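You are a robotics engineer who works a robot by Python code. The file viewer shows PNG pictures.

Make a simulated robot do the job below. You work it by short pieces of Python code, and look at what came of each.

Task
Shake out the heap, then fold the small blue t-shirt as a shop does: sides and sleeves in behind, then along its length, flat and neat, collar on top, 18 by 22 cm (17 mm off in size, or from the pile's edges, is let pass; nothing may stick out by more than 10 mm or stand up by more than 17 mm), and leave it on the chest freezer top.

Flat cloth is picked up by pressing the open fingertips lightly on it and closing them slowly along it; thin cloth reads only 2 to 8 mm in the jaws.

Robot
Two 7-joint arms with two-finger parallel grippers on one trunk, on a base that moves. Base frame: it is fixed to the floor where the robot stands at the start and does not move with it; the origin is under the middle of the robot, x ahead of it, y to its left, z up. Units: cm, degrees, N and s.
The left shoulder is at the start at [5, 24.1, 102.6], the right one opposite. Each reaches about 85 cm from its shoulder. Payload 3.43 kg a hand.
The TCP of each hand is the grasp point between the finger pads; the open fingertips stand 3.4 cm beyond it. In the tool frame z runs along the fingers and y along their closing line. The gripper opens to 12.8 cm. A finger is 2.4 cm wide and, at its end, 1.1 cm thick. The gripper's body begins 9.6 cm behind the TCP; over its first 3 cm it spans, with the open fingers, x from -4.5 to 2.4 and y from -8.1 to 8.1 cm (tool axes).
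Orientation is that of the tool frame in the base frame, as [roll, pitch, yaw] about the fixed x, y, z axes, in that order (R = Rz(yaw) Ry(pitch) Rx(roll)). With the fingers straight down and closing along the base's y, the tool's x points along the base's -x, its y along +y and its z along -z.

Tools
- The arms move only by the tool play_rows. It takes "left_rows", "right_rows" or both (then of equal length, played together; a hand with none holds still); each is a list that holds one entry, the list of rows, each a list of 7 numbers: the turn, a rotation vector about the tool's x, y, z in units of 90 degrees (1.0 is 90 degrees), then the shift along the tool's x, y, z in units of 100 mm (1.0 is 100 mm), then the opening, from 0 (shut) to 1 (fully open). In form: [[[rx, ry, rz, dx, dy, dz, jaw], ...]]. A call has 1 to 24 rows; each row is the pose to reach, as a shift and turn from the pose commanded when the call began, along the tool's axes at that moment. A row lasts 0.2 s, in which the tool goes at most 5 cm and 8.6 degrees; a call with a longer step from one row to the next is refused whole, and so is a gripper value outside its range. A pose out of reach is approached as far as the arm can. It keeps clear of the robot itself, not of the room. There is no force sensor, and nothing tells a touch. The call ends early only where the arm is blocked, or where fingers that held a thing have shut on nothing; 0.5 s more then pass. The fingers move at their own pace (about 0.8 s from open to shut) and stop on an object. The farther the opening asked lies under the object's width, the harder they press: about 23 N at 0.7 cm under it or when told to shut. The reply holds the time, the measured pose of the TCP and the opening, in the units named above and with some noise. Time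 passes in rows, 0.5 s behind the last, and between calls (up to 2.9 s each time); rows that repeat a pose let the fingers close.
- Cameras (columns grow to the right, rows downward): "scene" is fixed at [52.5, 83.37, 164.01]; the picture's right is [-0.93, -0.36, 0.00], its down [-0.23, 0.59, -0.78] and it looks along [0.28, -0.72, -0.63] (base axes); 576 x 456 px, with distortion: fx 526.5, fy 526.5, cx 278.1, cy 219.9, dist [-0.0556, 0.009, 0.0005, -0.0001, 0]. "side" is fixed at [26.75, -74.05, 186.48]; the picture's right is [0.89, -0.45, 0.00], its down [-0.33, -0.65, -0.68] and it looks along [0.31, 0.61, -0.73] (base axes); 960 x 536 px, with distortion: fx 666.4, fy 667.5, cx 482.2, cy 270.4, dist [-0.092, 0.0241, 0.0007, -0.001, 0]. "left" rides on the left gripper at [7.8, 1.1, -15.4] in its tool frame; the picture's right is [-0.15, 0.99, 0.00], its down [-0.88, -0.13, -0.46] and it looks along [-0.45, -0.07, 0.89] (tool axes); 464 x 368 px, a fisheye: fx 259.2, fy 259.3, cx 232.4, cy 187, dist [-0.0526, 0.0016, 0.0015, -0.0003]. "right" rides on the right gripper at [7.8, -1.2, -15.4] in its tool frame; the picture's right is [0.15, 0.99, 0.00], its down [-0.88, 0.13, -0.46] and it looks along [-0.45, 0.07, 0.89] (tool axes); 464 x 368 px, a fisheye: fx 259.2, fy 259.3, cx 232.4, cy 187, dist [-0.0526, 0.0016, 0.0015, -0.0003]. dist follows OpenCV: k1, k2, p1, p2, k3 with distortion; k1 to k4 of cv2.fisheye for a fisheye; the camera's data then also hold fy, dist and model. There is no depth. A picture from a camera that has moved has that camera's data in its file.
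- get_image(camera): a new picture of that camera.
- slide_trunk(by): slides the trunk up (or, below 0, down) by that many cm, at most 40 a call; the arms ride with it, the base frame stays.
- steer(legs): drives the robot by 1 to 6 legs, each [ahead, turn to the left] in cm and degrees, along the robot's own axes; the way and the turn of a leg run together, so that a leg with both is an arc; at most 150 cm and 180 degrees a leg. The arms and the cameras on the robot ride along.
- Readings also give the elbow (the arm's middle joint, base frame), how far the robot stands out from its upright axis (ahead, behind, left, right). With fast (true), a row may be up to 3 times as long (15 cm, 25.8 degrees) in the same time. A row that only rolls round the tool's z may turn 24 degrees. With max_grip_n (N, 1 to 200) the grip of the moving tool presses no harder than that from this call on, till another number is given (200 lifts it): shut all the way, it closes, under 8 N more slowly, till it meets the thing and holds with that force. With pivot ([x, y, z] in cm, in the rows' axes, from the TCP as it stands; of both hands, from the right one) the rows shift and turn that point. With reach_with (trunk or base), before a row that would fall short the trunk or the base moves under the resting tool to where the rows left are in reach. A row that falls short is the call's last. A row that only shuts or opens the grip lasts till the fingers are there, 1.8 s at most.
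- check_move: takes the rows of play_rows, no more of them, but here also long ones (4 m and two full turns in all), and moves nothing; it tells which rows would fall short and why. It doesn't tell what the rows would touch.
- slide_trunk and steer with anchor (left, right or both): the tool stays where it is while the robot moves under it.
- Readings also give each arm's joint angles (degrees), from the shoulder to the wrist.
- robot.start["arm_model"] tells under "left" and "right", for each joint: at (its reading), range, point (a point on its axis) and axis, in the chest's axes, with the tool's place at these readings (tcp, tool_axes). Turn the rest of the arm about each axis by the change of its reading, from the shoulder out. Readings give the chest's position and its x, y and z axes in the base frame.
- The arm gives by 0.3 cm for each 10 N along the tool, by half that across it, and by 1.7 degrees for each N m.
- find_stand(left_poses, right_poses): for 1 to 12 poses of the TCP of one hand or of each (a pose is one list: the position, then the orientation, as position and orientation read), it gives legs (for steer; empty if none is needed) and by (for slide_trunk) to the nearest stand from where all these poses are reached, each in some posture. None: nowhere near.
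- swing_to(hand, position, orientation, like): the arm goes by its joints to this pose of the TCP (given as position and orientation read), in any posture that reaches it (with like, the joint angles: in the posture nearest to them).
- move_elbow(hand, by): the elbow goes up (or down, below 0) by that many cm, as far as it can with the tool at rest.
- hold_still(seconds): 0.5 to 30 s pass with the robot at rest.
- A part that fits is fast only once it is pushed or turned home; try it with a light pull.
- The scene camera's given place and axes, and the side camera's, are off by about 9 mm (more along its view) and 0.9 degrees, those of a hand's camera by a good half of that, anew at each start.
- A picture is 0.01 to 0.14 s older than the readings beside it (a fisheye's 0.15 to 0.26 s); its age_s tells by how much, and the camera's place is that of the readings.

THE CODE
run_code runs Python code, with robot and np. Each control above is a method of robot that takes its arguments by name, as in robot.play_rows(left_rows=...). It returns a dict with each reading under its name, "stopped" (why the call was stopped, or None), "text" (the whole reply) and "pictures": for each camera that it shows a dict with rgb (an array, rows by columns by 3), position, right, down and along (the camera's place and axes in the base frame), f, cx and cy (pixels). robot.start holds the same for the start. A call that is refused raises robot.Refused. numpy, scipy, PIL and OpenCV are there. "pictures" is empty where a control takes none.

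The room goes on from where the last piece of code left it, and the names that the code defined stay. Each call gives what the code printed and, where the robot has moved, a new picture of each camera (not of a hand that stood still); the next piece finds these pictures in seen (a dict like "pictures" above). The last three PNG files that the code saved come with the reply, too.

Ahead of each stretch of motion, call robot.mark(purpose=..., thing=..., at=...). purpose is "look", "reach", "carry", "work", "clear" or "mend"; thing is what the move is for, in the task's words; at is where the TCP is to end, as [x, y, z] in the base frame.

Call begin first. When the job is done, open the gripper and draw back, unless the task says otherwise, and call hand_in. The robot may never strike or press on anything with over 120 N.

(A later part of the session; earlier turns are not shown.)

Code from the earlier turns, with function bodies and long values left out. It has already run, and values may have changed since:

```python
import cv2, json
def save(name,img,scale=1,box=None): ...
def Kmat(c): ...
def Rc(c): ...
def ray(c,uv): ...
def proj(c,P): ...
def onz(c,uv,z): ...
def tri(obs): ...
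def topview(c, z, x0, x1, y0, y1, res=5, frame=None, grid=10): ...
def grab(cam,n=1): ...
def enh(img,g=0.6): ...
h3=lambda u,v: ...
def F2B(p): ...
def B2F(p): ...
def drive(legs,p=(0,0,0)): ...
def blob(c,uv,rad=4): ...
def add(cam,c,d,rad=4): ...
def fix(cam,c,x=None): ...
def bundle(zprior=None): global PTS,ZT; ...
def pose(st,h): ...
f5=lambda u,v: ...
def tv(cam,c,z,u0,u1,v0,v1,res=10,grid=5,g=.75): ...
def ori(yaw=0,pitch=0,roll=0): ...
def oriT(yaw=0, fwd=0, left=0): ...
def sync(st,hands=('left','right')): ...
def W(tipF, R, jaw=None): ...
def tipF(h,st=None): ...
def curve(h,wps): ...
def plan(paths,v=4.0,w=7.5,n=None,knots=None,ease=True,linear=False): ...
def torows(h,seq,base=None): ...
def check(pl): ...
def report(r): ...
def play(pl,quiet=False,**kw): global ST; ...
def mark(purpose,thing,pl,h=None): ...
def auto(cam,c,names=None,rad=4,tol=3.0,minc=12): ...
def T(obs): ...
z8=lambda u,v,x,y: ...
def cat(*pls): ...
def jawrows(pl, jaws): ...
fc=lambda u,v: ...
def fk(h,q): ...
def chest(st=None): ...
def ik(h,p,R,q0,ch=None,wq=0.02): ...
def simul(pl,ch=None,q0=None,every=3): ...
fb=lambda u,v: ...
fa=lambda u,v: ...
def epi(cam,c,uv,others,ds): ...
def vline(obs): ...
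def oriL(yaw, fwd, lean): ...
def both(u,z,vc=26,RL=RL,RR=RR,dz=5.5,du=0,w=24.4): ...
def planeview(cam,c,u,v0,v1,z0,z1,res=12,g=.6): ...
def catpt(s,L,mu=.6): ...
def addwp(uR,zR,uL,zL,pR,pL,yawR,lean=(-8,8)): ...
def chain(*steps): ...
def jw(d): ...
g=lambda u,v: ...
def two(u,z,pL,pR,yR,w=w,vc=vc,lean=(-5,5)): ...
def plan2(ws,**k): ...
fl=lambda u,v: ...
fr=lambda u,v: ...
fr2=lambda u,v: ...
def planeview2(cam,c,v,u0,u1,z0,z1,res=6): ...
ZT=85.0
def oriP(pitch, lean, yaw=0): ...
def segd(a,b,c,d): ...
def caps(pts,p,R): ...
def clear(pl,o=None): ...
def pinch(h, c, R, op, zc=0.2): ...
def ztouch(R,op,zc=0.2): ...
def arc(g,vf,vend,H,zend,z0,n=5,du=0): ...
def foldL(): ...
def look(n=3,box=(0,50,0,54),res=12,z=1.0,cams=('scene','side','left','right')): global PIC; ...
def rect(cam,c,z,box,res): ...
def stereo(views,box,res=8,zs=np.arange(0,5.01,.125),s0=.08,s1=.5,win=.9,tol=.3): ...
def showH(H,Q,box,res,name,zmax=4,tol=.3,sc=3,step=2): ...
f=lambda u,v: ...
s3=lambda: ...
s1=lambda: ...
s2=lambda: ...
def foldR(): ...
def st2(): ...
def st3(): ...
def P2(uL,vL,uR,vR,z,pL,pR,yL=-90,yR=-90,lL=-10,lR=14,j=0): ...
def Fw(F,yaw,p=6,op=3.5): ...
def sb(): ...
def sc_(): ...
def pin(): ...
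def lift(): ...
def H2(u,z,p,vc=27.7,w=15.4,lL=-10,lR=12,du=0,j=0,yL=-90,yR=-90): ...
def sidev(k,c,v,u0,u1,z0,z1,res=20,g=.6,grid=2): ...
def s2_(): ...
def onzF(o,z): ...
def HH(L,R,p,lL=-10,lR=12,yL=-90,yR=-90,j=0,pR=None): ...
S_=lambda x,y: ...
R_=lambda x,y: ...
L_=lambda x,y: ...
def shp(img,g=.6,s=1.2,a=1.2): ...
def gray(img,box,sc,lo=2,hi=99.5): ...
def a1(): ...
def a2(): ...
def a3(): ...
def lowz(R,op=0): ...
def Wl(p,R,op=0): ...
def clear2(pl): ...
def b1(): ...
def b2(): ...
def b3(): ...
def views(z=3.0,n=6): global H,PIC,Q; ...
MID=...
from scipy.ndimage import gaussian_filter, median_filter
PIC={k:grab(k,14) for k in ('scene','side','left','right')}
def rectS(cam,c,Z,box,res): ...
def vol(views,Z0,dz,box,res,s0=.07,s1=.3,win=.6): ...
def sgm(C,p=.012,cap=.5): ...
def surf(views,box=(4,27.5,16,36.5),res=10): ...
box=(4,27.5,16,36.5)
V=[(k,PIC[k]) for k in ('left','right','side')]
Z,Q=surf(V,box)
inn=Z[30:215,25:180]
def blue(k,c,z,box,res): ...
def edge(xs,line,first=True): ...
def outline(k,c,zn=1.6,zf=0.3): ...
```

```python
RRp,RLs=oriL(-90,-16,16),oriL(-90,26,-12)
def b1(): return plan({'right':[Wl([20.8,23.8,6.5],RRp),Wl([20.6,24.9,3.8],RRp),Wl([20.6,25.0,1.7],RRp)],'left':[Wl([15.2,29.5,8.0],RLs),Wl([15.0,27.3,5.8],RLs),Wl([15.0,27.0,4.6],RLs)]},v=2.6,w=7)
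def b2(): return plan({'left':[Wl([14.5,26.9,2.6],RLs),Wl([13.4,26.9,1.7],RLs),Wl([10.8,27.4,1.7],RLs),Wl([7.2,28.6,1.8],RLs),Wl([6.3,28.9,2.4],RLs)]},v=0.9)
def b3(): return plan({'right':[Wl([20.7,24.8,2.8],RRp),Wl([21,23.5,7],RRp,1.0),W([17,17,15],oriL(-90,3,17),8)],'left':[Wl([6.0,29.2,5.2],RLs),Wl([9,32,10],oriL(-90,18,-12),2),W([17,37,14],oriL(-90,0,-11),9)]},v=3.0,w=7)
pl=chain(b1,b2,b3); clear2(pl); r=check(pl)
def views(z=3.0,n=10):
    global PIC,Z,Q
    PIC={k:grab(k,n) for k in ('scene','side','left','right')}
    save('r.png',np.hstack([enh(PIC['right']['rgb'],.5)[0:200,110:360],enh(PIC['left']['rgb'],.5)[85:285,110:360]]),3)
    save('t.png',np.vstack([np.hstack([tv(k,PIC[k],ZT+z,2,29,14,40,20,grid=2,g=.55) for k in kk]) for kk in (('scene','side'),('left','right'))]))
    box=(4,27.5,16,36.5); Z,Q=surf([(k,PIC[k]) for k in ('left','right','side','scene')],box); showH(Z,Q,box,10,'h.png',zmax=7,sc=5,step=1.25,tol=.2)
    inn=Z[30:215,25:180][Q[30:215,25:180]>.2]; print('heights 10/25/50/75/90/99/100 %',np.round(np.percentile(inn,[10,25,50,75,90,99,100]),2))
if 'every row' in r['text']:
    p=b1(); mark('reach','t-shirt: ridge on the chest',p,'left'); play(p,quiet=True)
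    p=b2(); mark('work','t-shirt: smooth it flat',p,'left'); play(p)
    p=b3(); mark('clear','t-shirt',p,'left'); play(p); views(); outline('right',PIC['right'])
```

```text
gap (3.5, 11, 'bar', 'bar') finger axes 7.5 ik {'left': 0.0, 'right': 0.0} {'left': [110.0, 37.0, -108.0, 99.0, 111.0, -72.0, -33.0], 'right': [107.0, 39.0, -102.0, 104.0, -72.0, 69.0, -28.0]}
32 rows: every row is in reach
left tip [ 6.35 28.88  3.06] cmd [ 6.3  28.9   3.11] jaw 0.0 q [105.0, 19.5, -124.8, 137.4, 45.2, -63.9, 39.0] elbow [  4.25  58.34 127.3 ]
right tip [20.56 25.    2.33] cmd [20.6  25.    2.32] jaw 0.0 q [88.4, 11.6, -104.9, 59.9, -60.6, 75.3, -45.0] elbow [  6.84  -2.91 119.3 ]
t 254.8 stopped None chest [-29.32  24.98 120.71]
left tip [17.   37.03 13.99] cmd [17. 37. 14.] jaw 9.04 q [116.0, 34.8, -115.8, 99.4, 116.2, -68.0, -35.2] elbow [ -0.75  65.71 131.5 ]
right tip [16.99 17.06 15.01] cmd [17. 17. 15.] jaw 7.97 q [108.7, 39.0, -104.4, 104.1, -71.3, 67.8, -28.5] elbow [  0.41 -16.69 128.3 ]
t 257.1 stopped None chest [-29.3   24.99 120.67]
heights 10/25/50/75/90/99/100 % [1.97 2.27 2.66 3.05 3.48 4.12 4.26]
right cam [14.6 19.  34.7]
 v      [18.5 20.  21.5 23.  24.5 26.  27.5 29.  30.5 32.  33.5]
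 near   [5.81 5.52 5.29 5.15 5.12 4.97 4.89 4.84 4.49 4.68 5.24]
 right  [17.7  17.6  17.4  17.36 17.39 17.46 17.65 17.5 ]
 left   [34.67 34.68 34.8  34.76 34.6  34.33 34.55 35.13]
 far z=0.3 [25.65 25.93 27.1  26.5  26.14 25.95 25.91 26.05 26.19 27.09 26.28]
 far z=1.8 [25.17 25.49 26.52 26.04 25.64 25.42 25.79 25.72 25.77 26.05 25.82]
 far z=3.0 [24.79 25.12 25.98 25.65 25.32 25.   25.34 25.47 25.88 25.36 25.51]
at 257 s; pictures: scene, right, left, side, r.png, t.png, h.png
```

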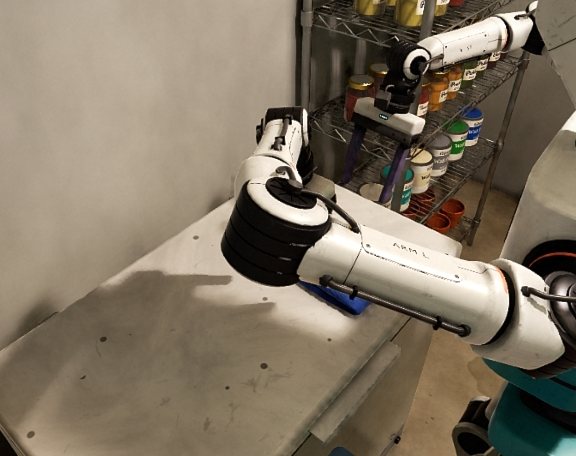

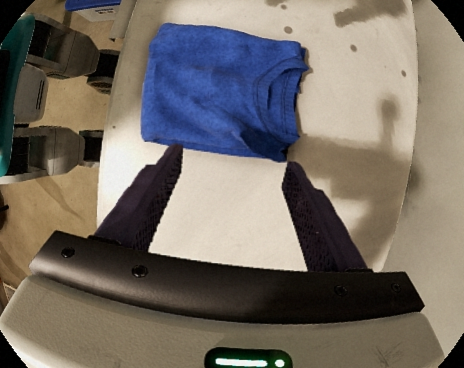

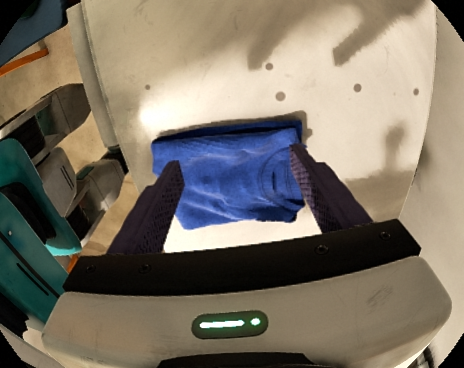

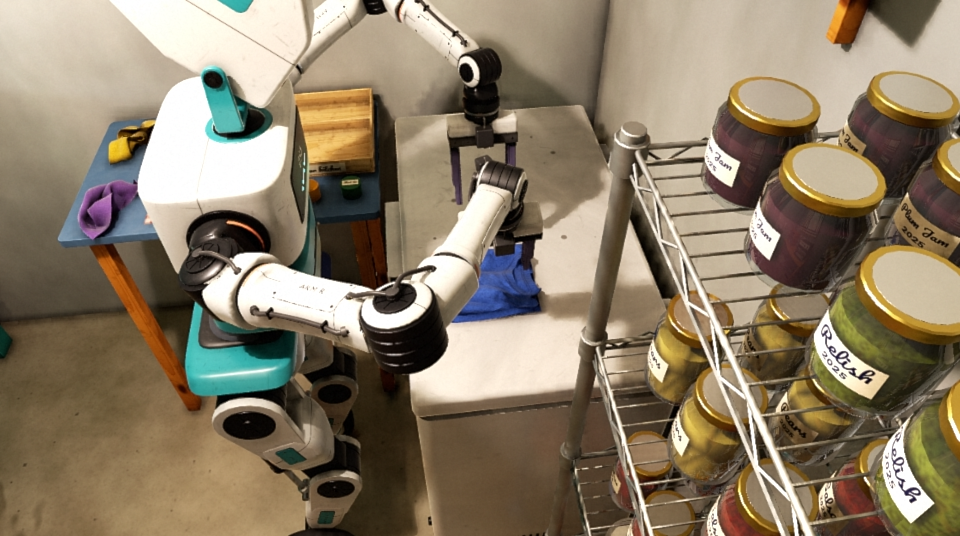

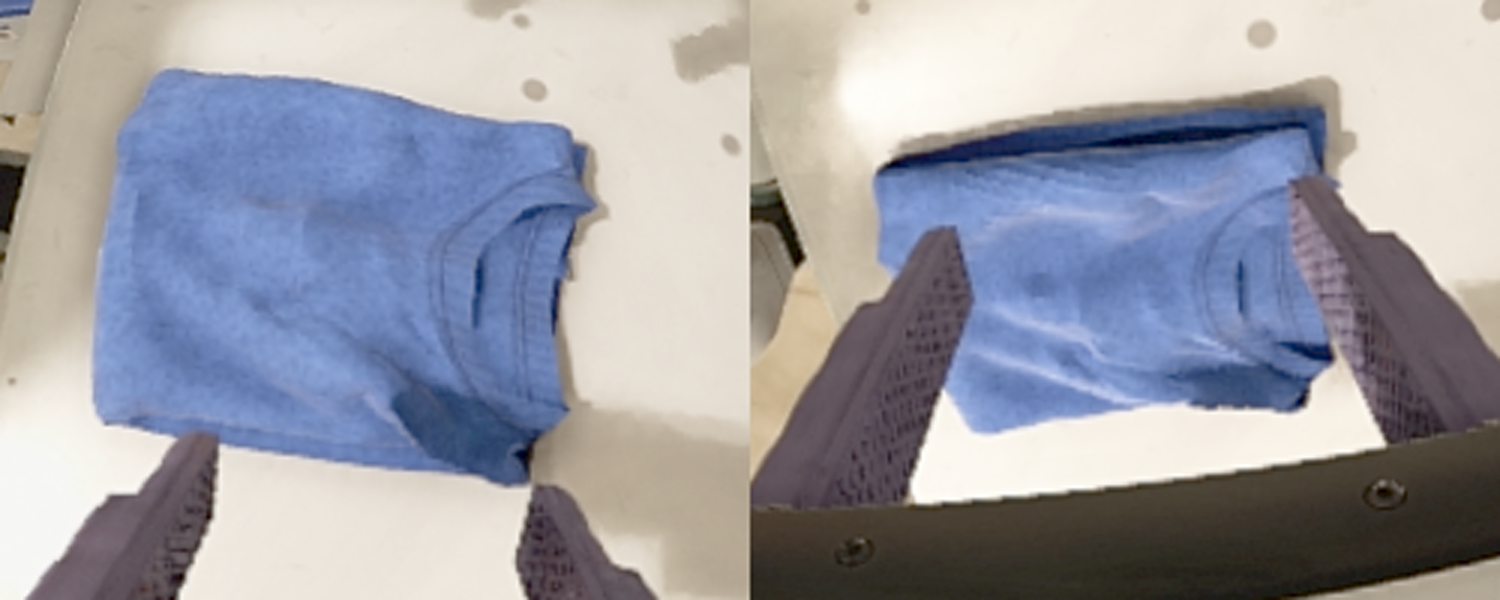

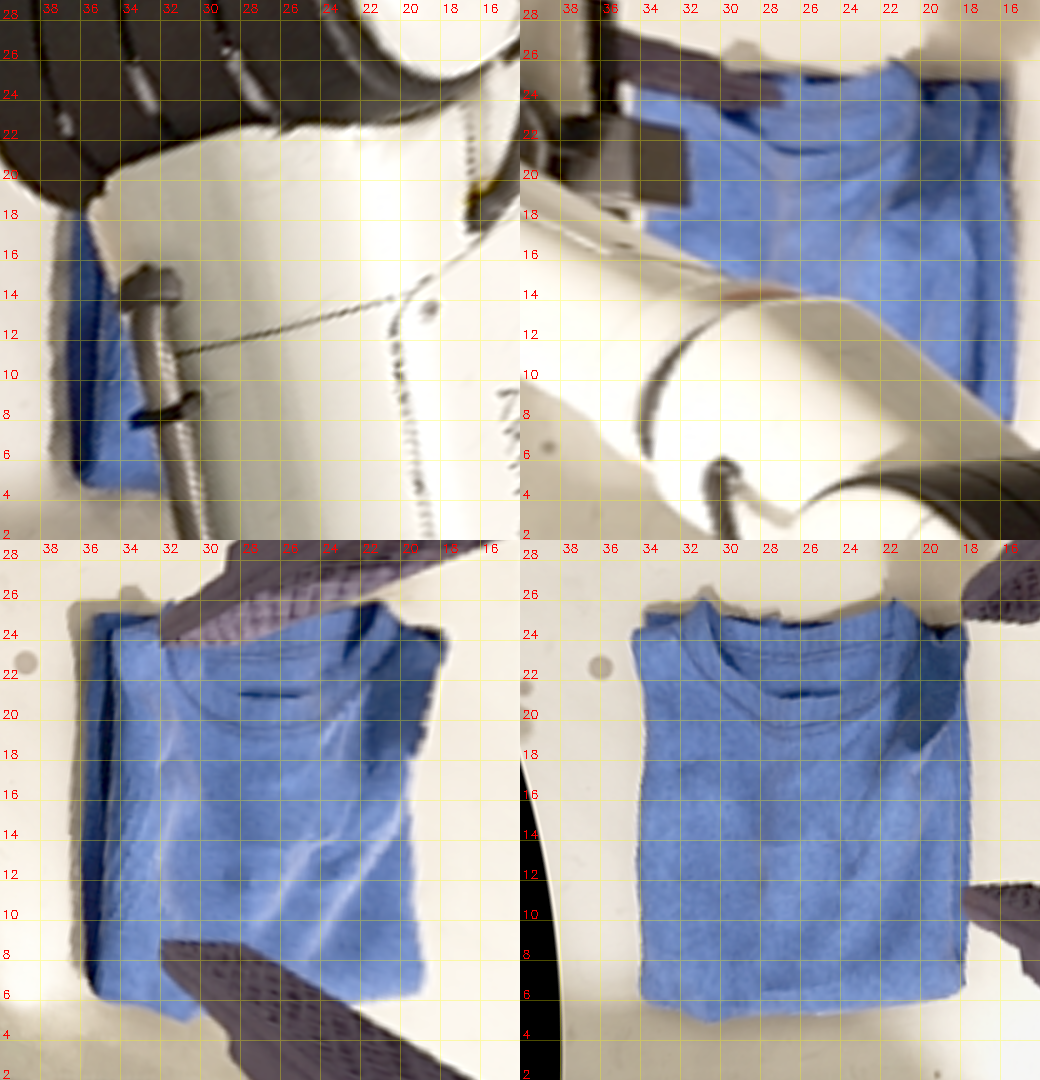

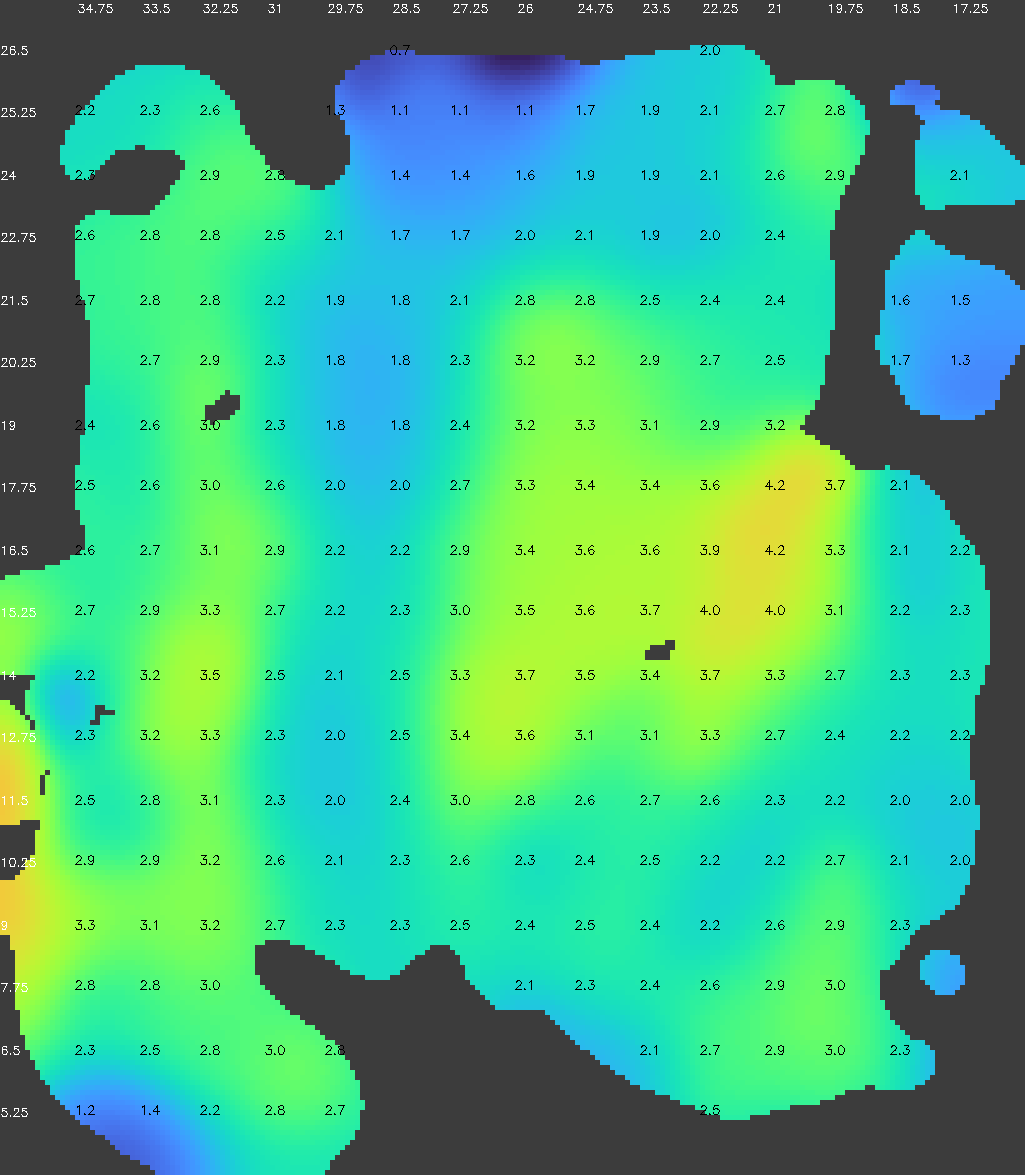

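```python
RLp,RRs=oriL(-90,-14,-20),oriL(-90,27,14)
def b1(): return plan({'left':[Wl([22.2,24.5,6.0],RLp),Wl([22.3,22.3,3.2],RLp),Wl([22.3,22.1,1.3],RLp)],'right':[Wl([17.8,19.8,8.0],RRs),Wl([17.9,20.7,5.6],RRs),Wl([17.9,20.8,4.4],RRs)]},v=2.6,w=7)
def b2(): return plan({'right':[Wl([17.5,20.9,2.5],RRs),Wl([16.3,21.2,1.7],RRs),Wl([13.0,21.7,1.6],RRs),Wl([7.2,21.2,1.6],RRs),Wl([6.3,21.1,2.3],RRs)]},v=0.9)
def b3(): return plan({'left':[Wl([22.4,22.4,2.6],RLp),Wl([22.5,25,7],RLp,1.0),W([15.5,38,15],oriL(-90,0,-11),12.8)],'right':[Wl([6.0,20.8,5.2],RRs),Wl([8,18.5,10],oriL(-90,20,16),2),W([15.5,15.5,17],oriL(-90,3,17),12.8)]},v=3.0,w=7)
pl=chain(b1,b2,b3); clear2(pl); r=check(pl)
if 'every row' in r['text']:
    p=b1(); mark('reach','t-shirt: ridge at the right side',p,'right'); play(p,quiet=True)
    p=b2(); mark('work','t-shirt: smooth it flat',p,'right'); play(p)
    p=b3(); mark('clear','t-shirt',p,'right'); play(p); views(); outline('right',PIC['right']); outline('left',PIC['left'])
```

```text
gap (3.4, 12, 'bar', 'bar') finger axes 6.2 ik {'left': 0.0, 'right': 0.0} {'left': [117.0, 38.0, -115.0, 103.0, 116.0, -70.0, -34.0], 'right': [106.0, 43.0, -97.0, 108.0, -73.0, 74.0, -27.0]}
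37 rows: every row is in reach
left tip [22.29 22.1   1.95] cmd [22.3  22.1   1.96] jaw 0.0 q [89.3, 4.5, -110.6, 51.6, 127.8, -70.3, -50.8] elbow [  6.35  50.18 119.7 ]
right tip [ 6.23 21.15  3.04] cmd [ 6.3  21.1   3.06] jaw 0.0 q [93.4, 28.7, -117.3, 140.0, -140.3, 71.8, 31.4] elbow [  4.27 -11.96 121.5 ]
t 263.3 stopped None chest [-29.32  24.98 120.75]
left tip [15.45 38.   14.98] cmd [15.5 38.  15. ] jaw 12.8 q [118.2, 37.7, -116.0, 103.4, 116.2, -68.6, -34.3] elbow [ -1.94  66.99 132.1 ]
right tip [15.45 15.55 17.05] cmd [15.5 15.5 17. ] jaw 12.74 q [110.0, 43.0, -102.0, 107.8, -70.6, 70.8, -27.9] elbow [ -0.99 -18.45 128.6 ]
t 265.8 stopped None chest [-29.3   24.97 120.79]
heights 10/25/50/75/90/99/100 % [1.94 2.43 2.87 3.39 3.69 4.72 5.17]
right cam [13.  17.4 36.8]
 v      [18.5 20.  21.5 23.  24.5 26.  27.5 29.  30.5 32.  33.5]
 near   [5.74 5.32 5.13 5.15 5.14 5.13 5.07 4.98 4.75 4.84 5.47]
 right  [17.83 17.61 17.48 17.46 17.39 17.52 17.69 17.64]
 left   [34.85 34.75 34.94 34.89 34.76 34.49 34.59 35.21]
 far z=0.3 [25.89 26.06 27.29 26.83 26.45 26.18 26.01 26.23 26.45 27.34 26.48]
 far z=1.8 [25.36 25.62 26.55 26.24 25.95 25.57 25.84 25.75 25.94 26.38 26.01]
 far z=3.0 [24.94 25.28 25.94 25.75 25.42 25.1  25.43 25.56 25.96 25.5  25.6 ]
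left cam [16.4 49.4 32.8]
 v      [18.5 20.  21.5 23.  24.5 26.  27.5 29.  30.5 32.  33.5]
 near   [5.35 4.94 4.73 4.75 4.65 4.68 4.66 4.47 4.25 4.84 4.98]
 right  [18.09 18.34 18.4  18.48 17.98 17.54 16.82 16.53]
 left   [35.25 35.4  35.65 35.42 35.3  35.5  35.4  34.91]
 far z=0.3 [26.16 26.35 25.88 25.56 25.47 25.59 25.57 25.68 25.8  25.86 25.91]
 far z=1.8 [24.76 25.82 25.83 25.4  25.05 25.04 25.21 25.12 25.89 25.41 25.47]
 far z=3.0 [24.42 24.51 25.79 25.32 24.99 24.67 24.72 24.8  24.86 25.05 25.09]
at 266 s; pictures: scene, right, left, side, r.png, t.png, h.png
```

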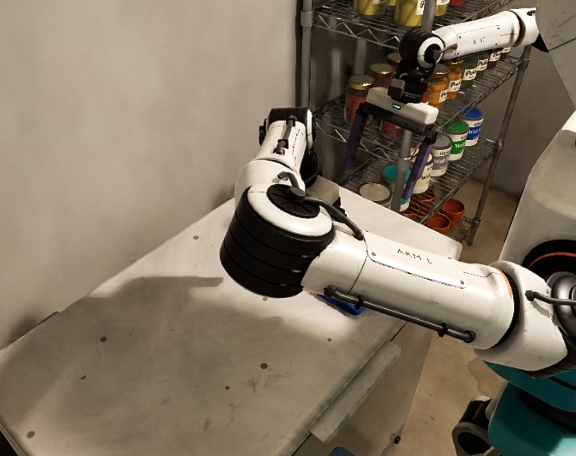

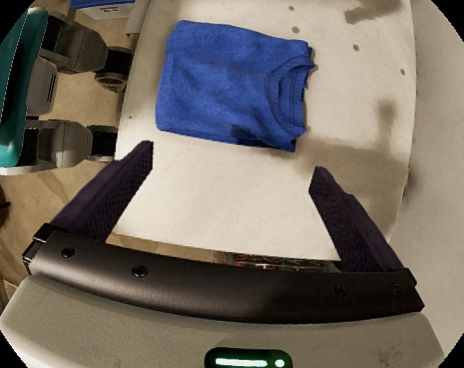

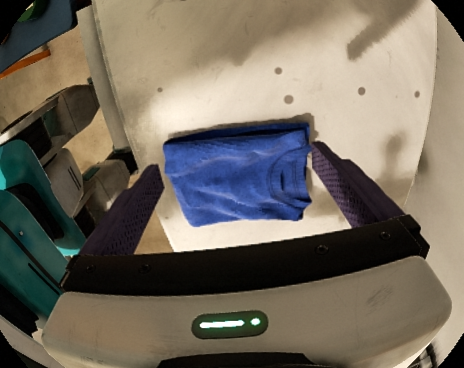

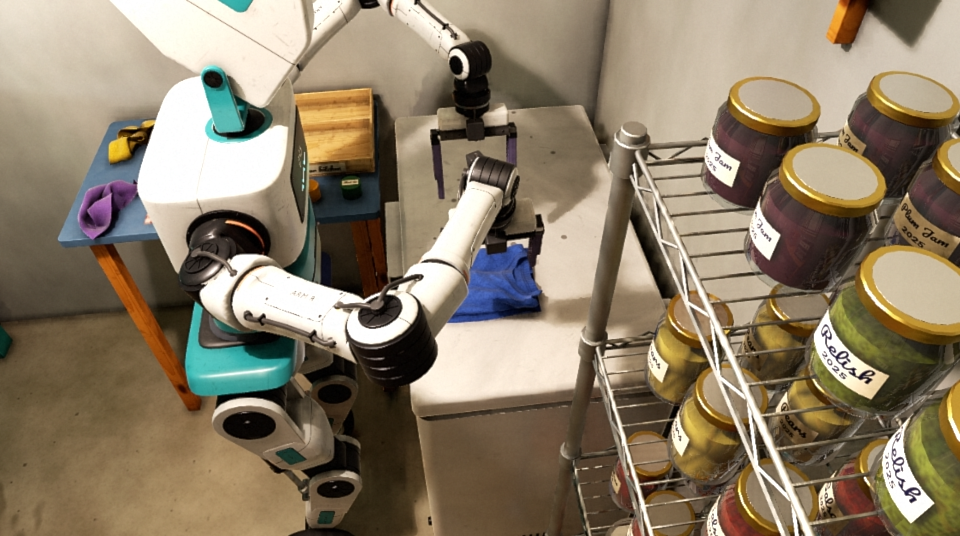

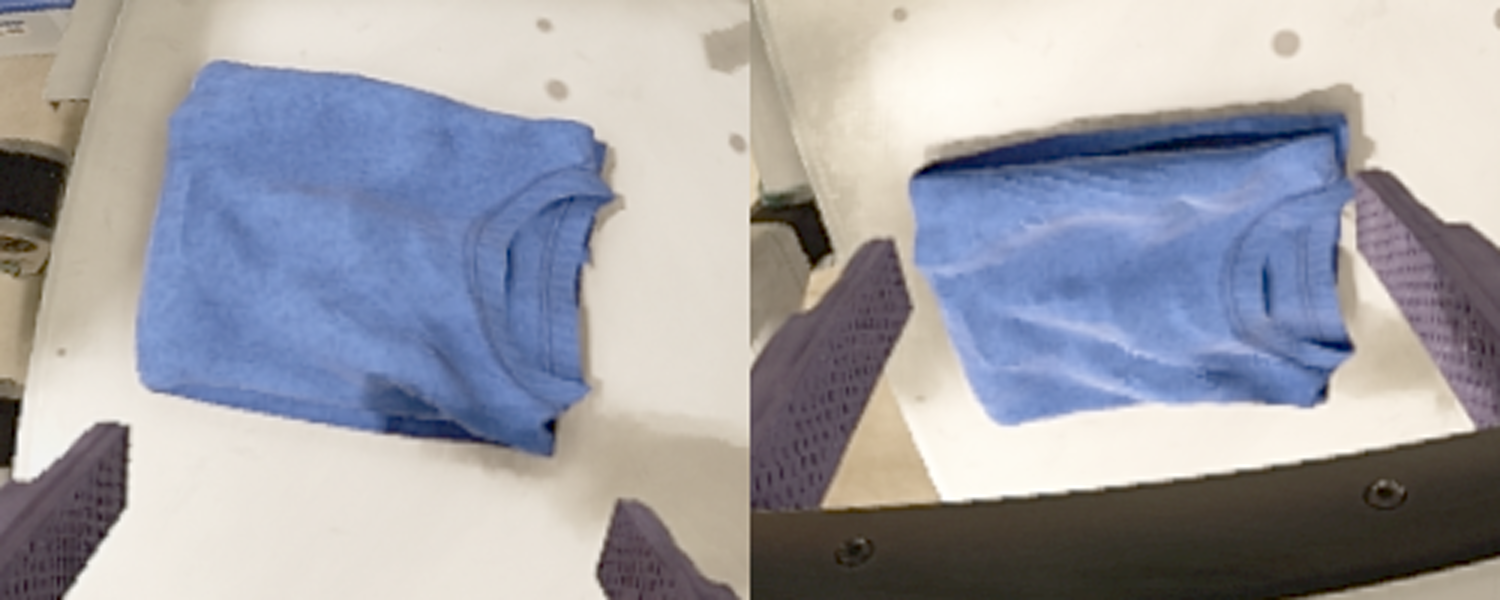

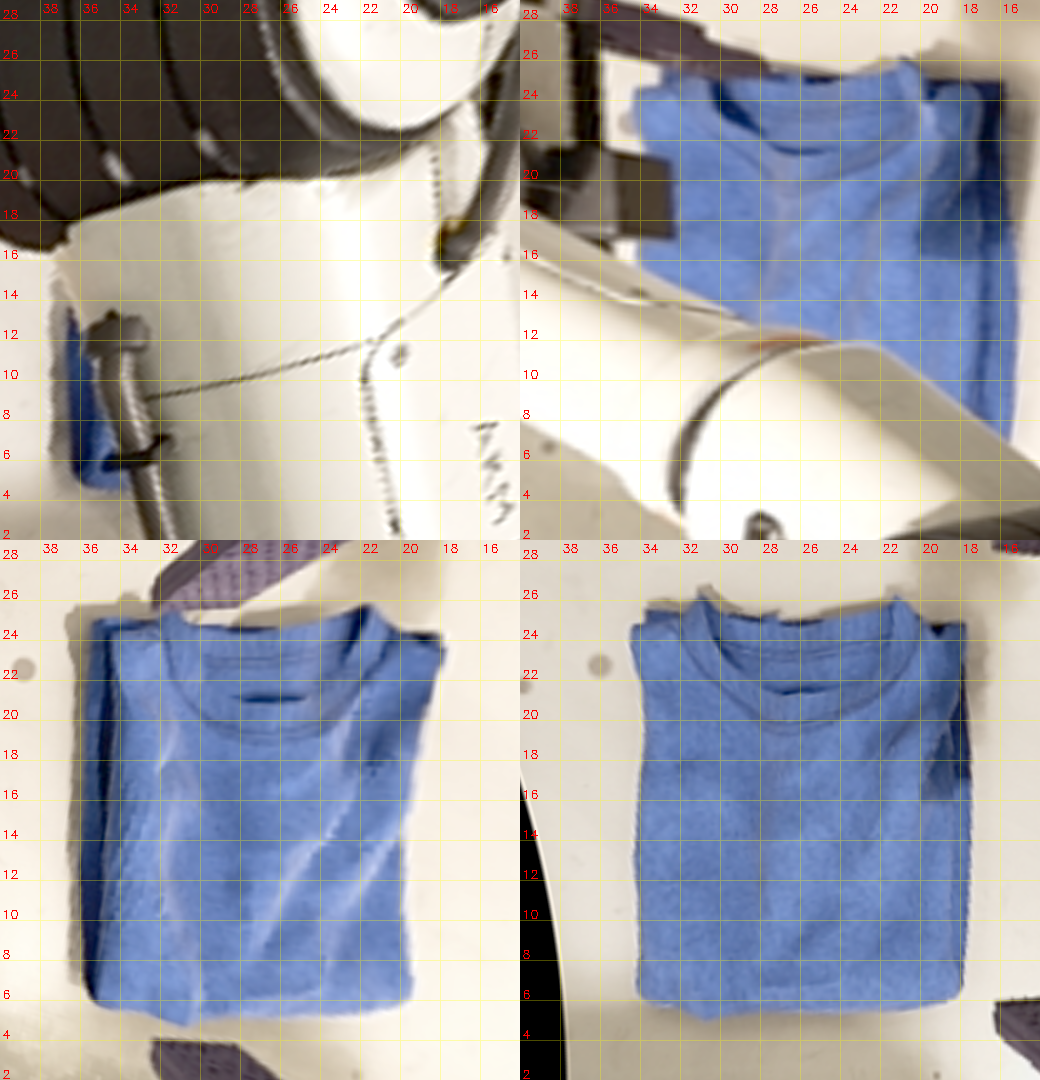

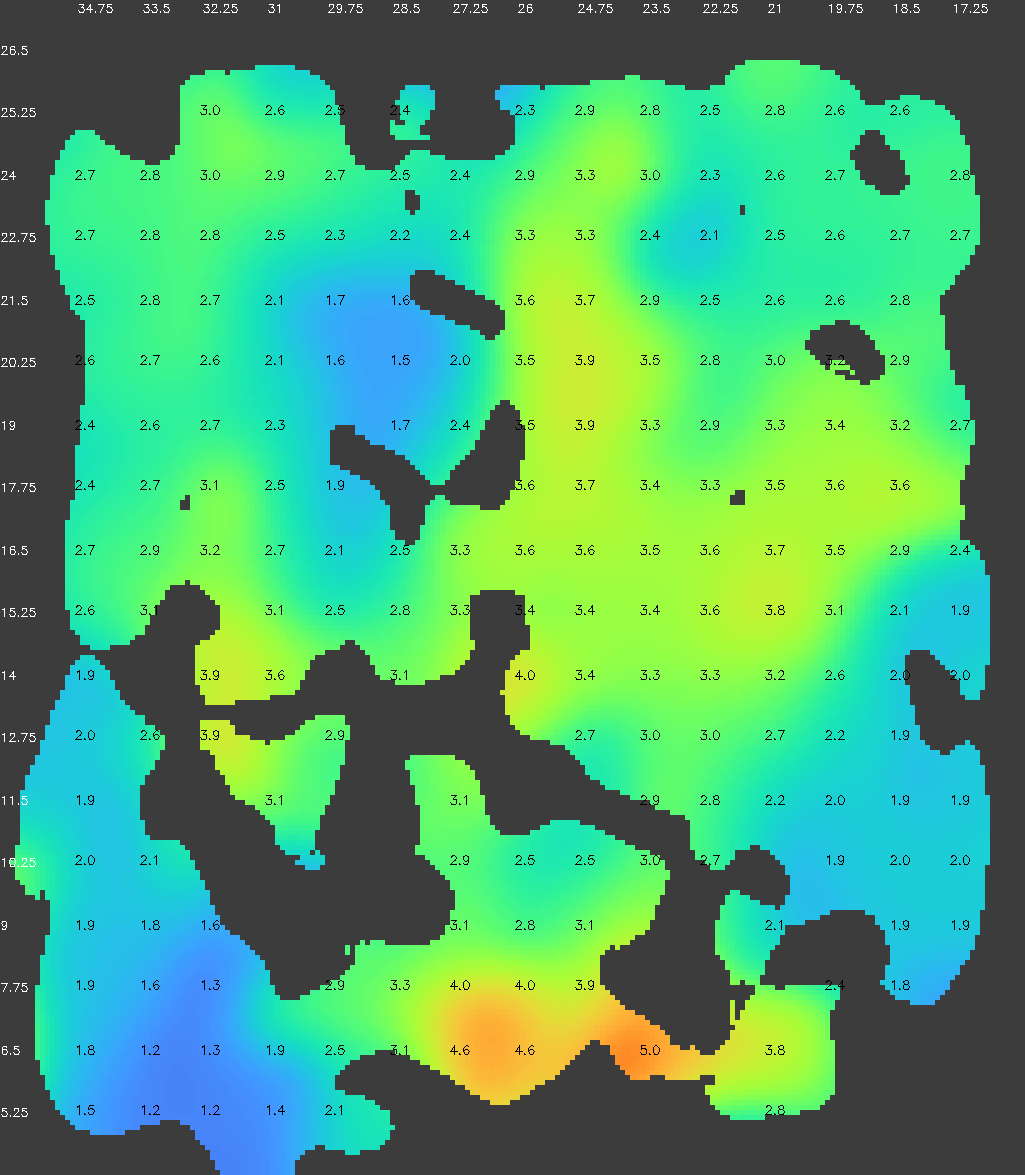

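```python
camF={k:B2F(fix(k,PIC[k])['position']) for k in ('side','scene')}; print(camF)
G_=[np.array([u,v,ZT+3.]) for u in (5.5,10,15,20,25) for v in (18,22,26,30,35)]
def occl(pl):
    o=simul(pl,every=0); C=sum([caps(o[h][-1][2],*pl[h][-1][:2]) for h in pl],[])
    return {k:sum(all(segd(c,g,a,b)>r for n,a,b,r in C) for g in G_) for k,c in camF.items()},{h:(np.round(o[h][-1][0]).tolist(),round(float(max(x[1] for x in o[h])),1),np.round(o[h][-1][2][3]).tolist()) for h in o}
for L,pL,lL,R,pR,lR in [((4,50,18),10,-15,(2,4,18),10,15),((0,52,20),0,-15,(-2,2,20),0,15),((2,56,22),5,-25,(0,4,22),0,25),((0,50,14),0,-10,(-1,4,14),0,10),((-1,50,26),0,-10,(-2,6,26),0,10)]:
    pl=plan({'left':[W(L,oriL(-90,pL,lL),12.8)],'right':[W(R,oriL(-90,pR,lR),12.8)]}); print(L,R,occl(pl))
```

```text
{'side': array([  3.06, -63.29, 186.22]), 'scene': array([-24.7 ,  93.99, 163.09])}
(4, 50, 18) (2, 4, 18) ({'side': 24, 'scene': 3}, {'left': ([134.0, 81.0, -117.0, 136.0, 107.0, -79.0, -38.0], 0.0, [-20.0, 80.0, 125.0]), 'right': ([120.0, 80.0, -100.0, 143.0, -74.0, 79.0, -26.0], 0.0, [-17.0, -29.0, 124.0])})
(0, 52, 20) (-2, 2, 20) ({'side': 25, 'scene': 1}, {'left': ([136.0, 83.0, -115.0, 132.0, 118.0, -91.0, -40.0], 0.0, [-21.0, 80.0, 124.0]), 'right': ([122.0, 82.0, -98.0, 139.0, -61.0, 89.0, -29.0], 0.0, [-18.0, -29.0, 124.0])})
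(2, 56, 22) (0, 4, 22) ({'side': 23, 'scene': 14}, {'left': ([135.0, 94.0, -111.0, 124.0, 120.0, -94.0, -56.0], 0.0, [-25.0, 80.0, 120.0]), 'right': ([120.0, 83.0, -96.0, 134.0, -56.0, 84.0, -35.0], 0.0, [-19.0, -30.0, 123.0])})
(0, 50, 14) (-1, 4, 14) ({'side': 23, 'scene': 4}, {'left': ([131.0, 76.0, -122.0, 138.0, 107.0, -80.0, -33.0], 0.0, [-18.0, 79.0, 126.0]), 'right': ([116.0, 73.0, -106.0, 142.0, -74.0, 81.0, -21.0], 0.0, [-14.0, -28.0, 125.0])})
(-1, 50, 26) (-2, 6, 26) ({'side': 25, 'scene': 3}, {'left': ([143.0, 72.0, -110.0, 130.0, 127.0, -95.0, -31.0], 0.0, [-18.0, 78.0, 129.0]), 'right': ([130.0, 65.0, -93.0, 134.0, -51.0, 92.0, -17.0], 0.0, [-12.0, -26.0, 130.0])})
at 266 s; pictures: none, as the robot has not moved
```

```python
OLD=dict(PIC)
pl=plan({'left':[W((7,42,20),oriL(-90,10,-10),12.8)],'right':[W((2.5,6,20),oriL(-90,8,14),12.8)]},v=3.5)
print(occl(pl)); clear(pl); r=check(pl)
if 'every row' in r['text']:
    mark('clear','t-shirt',pl,'right'); play(pl)
    PIC={k:grab(k,14) for k in ('scene','side','left','right')}
    save('s.png',enh(PIC['side']['rgb'],.6),9,(425,232,555,335))
    save('t.png',np.vstack([np.hstack([tv(k,PIC[k],ZT+2.8,2,29,14,40,20,grid=2,g=.55) for k in kk]) for kk in (('scene','side'),('left','right'))]))
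    box=(4,27.5,16,36.5)
    Z,Q=surf([('side',PIC['side']),('right',OLD['right']),('right',PIC['right']),('left',PIC['left'])],box); showH(Z,Q,box,10,'h.png',zmax=7,sc=5,step=1.25,tol=.2)
    inn=Z[30:215,25:180][Q[30:215,25:180]>.2]; print('heights 10/25/50/75/90/99/100 %',np.round(np.percentile(inn,[10,25,50,75,90,99,100]),2))
    outline('side',PIC['side']); outline('left',PIC['left'])
```

```text
({'side': 24, 'scene': 0}, {'left': ([134.0, 55.0, -115.0, 131.0, 110.0, -71.0, -22.0], 0.0, [-11.0, 74.0, 133.0]), 'right': ([122.0, 71.0, -99.0, 139.0, -69.0, 81.0, -22.0], 0.0, [-13.0, -28.0, 127.0])})
arms gap (np.float64(16.4), 0, 'wrist', 'cam') post gap (np.float64(13.1), 0, 'fore') max ik err {'left': np.float64(0.0), 'right': np.float64(0.0)} end q {'left': [134.0, 55.0, -115.0, 131.0, 110.0, -71.0, -22.0], 'right': [122.0, 71.0, -99.0, 139.0, -69.0, 81.0, -22.0]}
6 rows: every row is in reach
left tip [ 7.   42.01 19.97] cmd [ 7. 42. 20.] jaw 12.8 q [134.1, 55.1, -115.6, 130.9, 110.0, -70.8, -21.7] elbow [-10.66  73.8  133.4 ]
right tip [ 2.47  6.06 20.02] cmd [ 2.5  6.  20. ] jaw 12.74 q [122.5, 71.4, -99.0, 139.2, -68.9, 80.5, -21.7] elbow [-13.45 -27.66 126.8 ]
t 267.5 stopped None chest [-29.32  24.98 120.71]
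heights 10/25/50/75/90/99/100 % [2.03 2.35 2.72 3.04 3.44 3.73 3.82]
side cam [  3.1 -63.3 101.2]
 v      [18.5 20.  21.5 23.  24.5 26.  27.5 29.  30.5 32.  33.5]
 near   [ 5.4   5.23  5.1   5.06  4.96  5.02  5.07  5.17 11.43 11.05 12.23]
 right  [16.62 16.31 16.23 16.14 16.28 16.44 16.82 16.82]
 left   [31.12 29.98 35.43 35.61 35.54 34.98 35.24 35.73]
 far z=0.3 [25.63 25.71 25.72 26.82 26.04 25.97 26.08 26.1  26.12 26.25 26.46]
 far z=1.8 [25.35 25.42 26.39 25.71 25.65 25.73 25.85 25.77 25.88 26.23 25.77]
 far z=3.0 [25.15 25.8  25.53 25.44 25.43 25.63 25.47 25.56 26.14 25.49 24.72]
left cam [ 4.7 53.2 37.9]
 v      [18.5 20.  21.5 23.  24.5 26.  27.5 29.  30.5 32.  33.5]
 near   [5.6  5.09 4.93 4.91 4.9  4.88 4.92 4.8  4.63 5.   5.1 ]
 right  [17.88 18.12 18.22 18.28 17.99 17.51 16.84 16.23]
 left   [35.14 35.28 35.49 35.22 35.22 35.17 35.06 34.72]
 far z=0.3 [27.1  26.77 26.49 30.15 24.62 24.58 26.27 25.43 24.49 26.56 26.47]
 far z=1.8 [25.29 26.33 25.78 30.13 28.97 23.59 24.73 25.44 24.09 25.49 25.75]
 far z=3.0 [24.49 24.75 25.73 24.05 28.21 23.54 23.43 24.8  24.03 23.08 24.98]
at 268 s; pictures: scene, right, left, side, s.png, t.png, h.png
```

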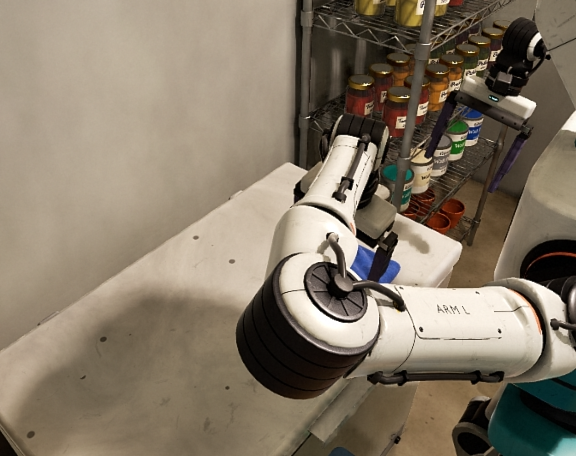

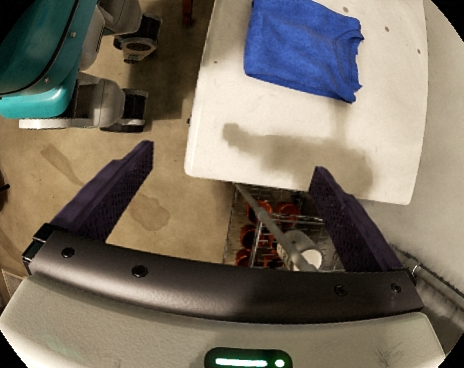

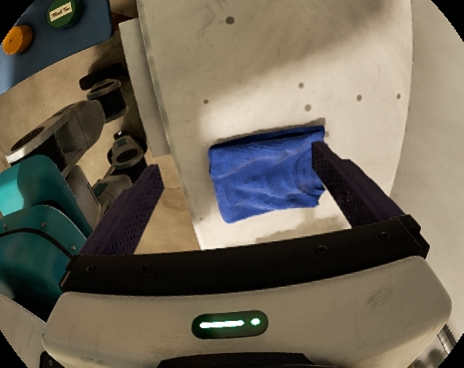

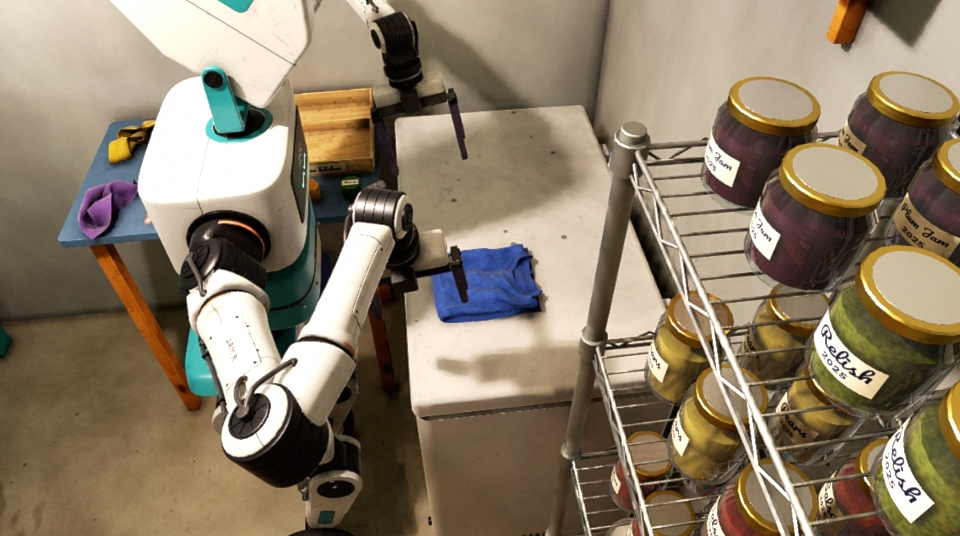

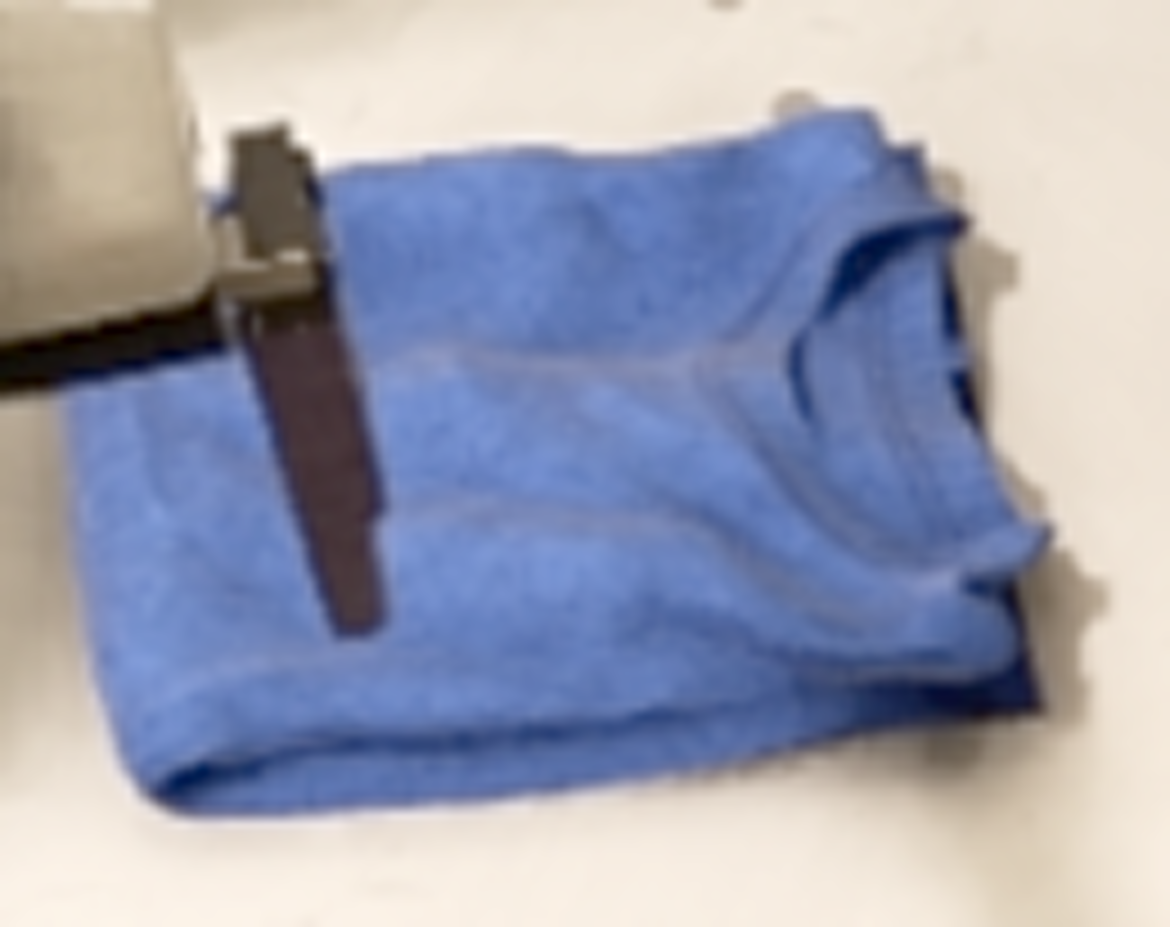

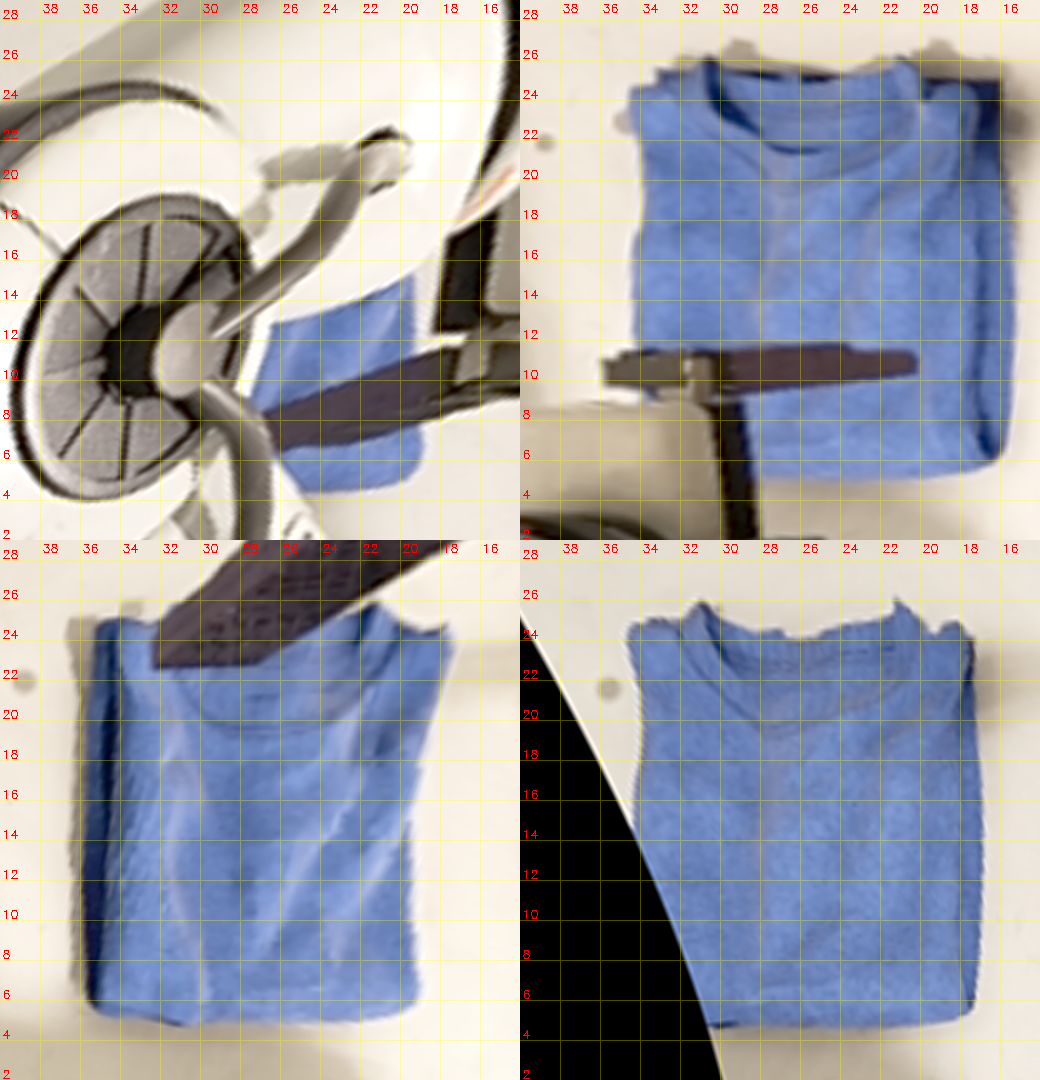

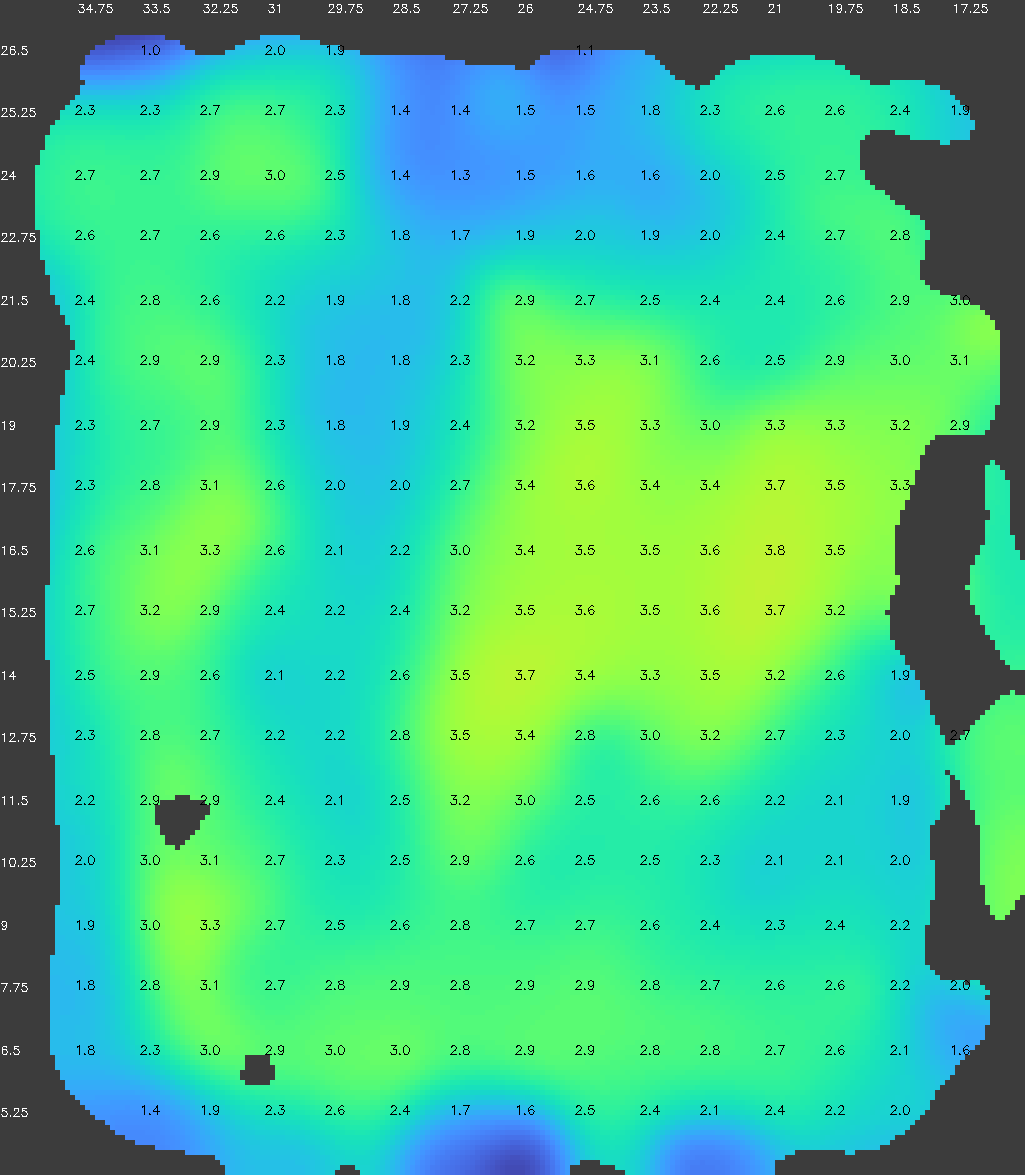

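```python
st=robot.start['pictures']
save('cmp.png',np.vstack([st['side']['rgb'],PIC['side']['rgb']]))
save('cmp2.png',np.hstack([st['scene']['rgb'],PIC['scene']['rgb']]))
```

```text
at 268 s; pictures: cmp.png, cmp2.png
```

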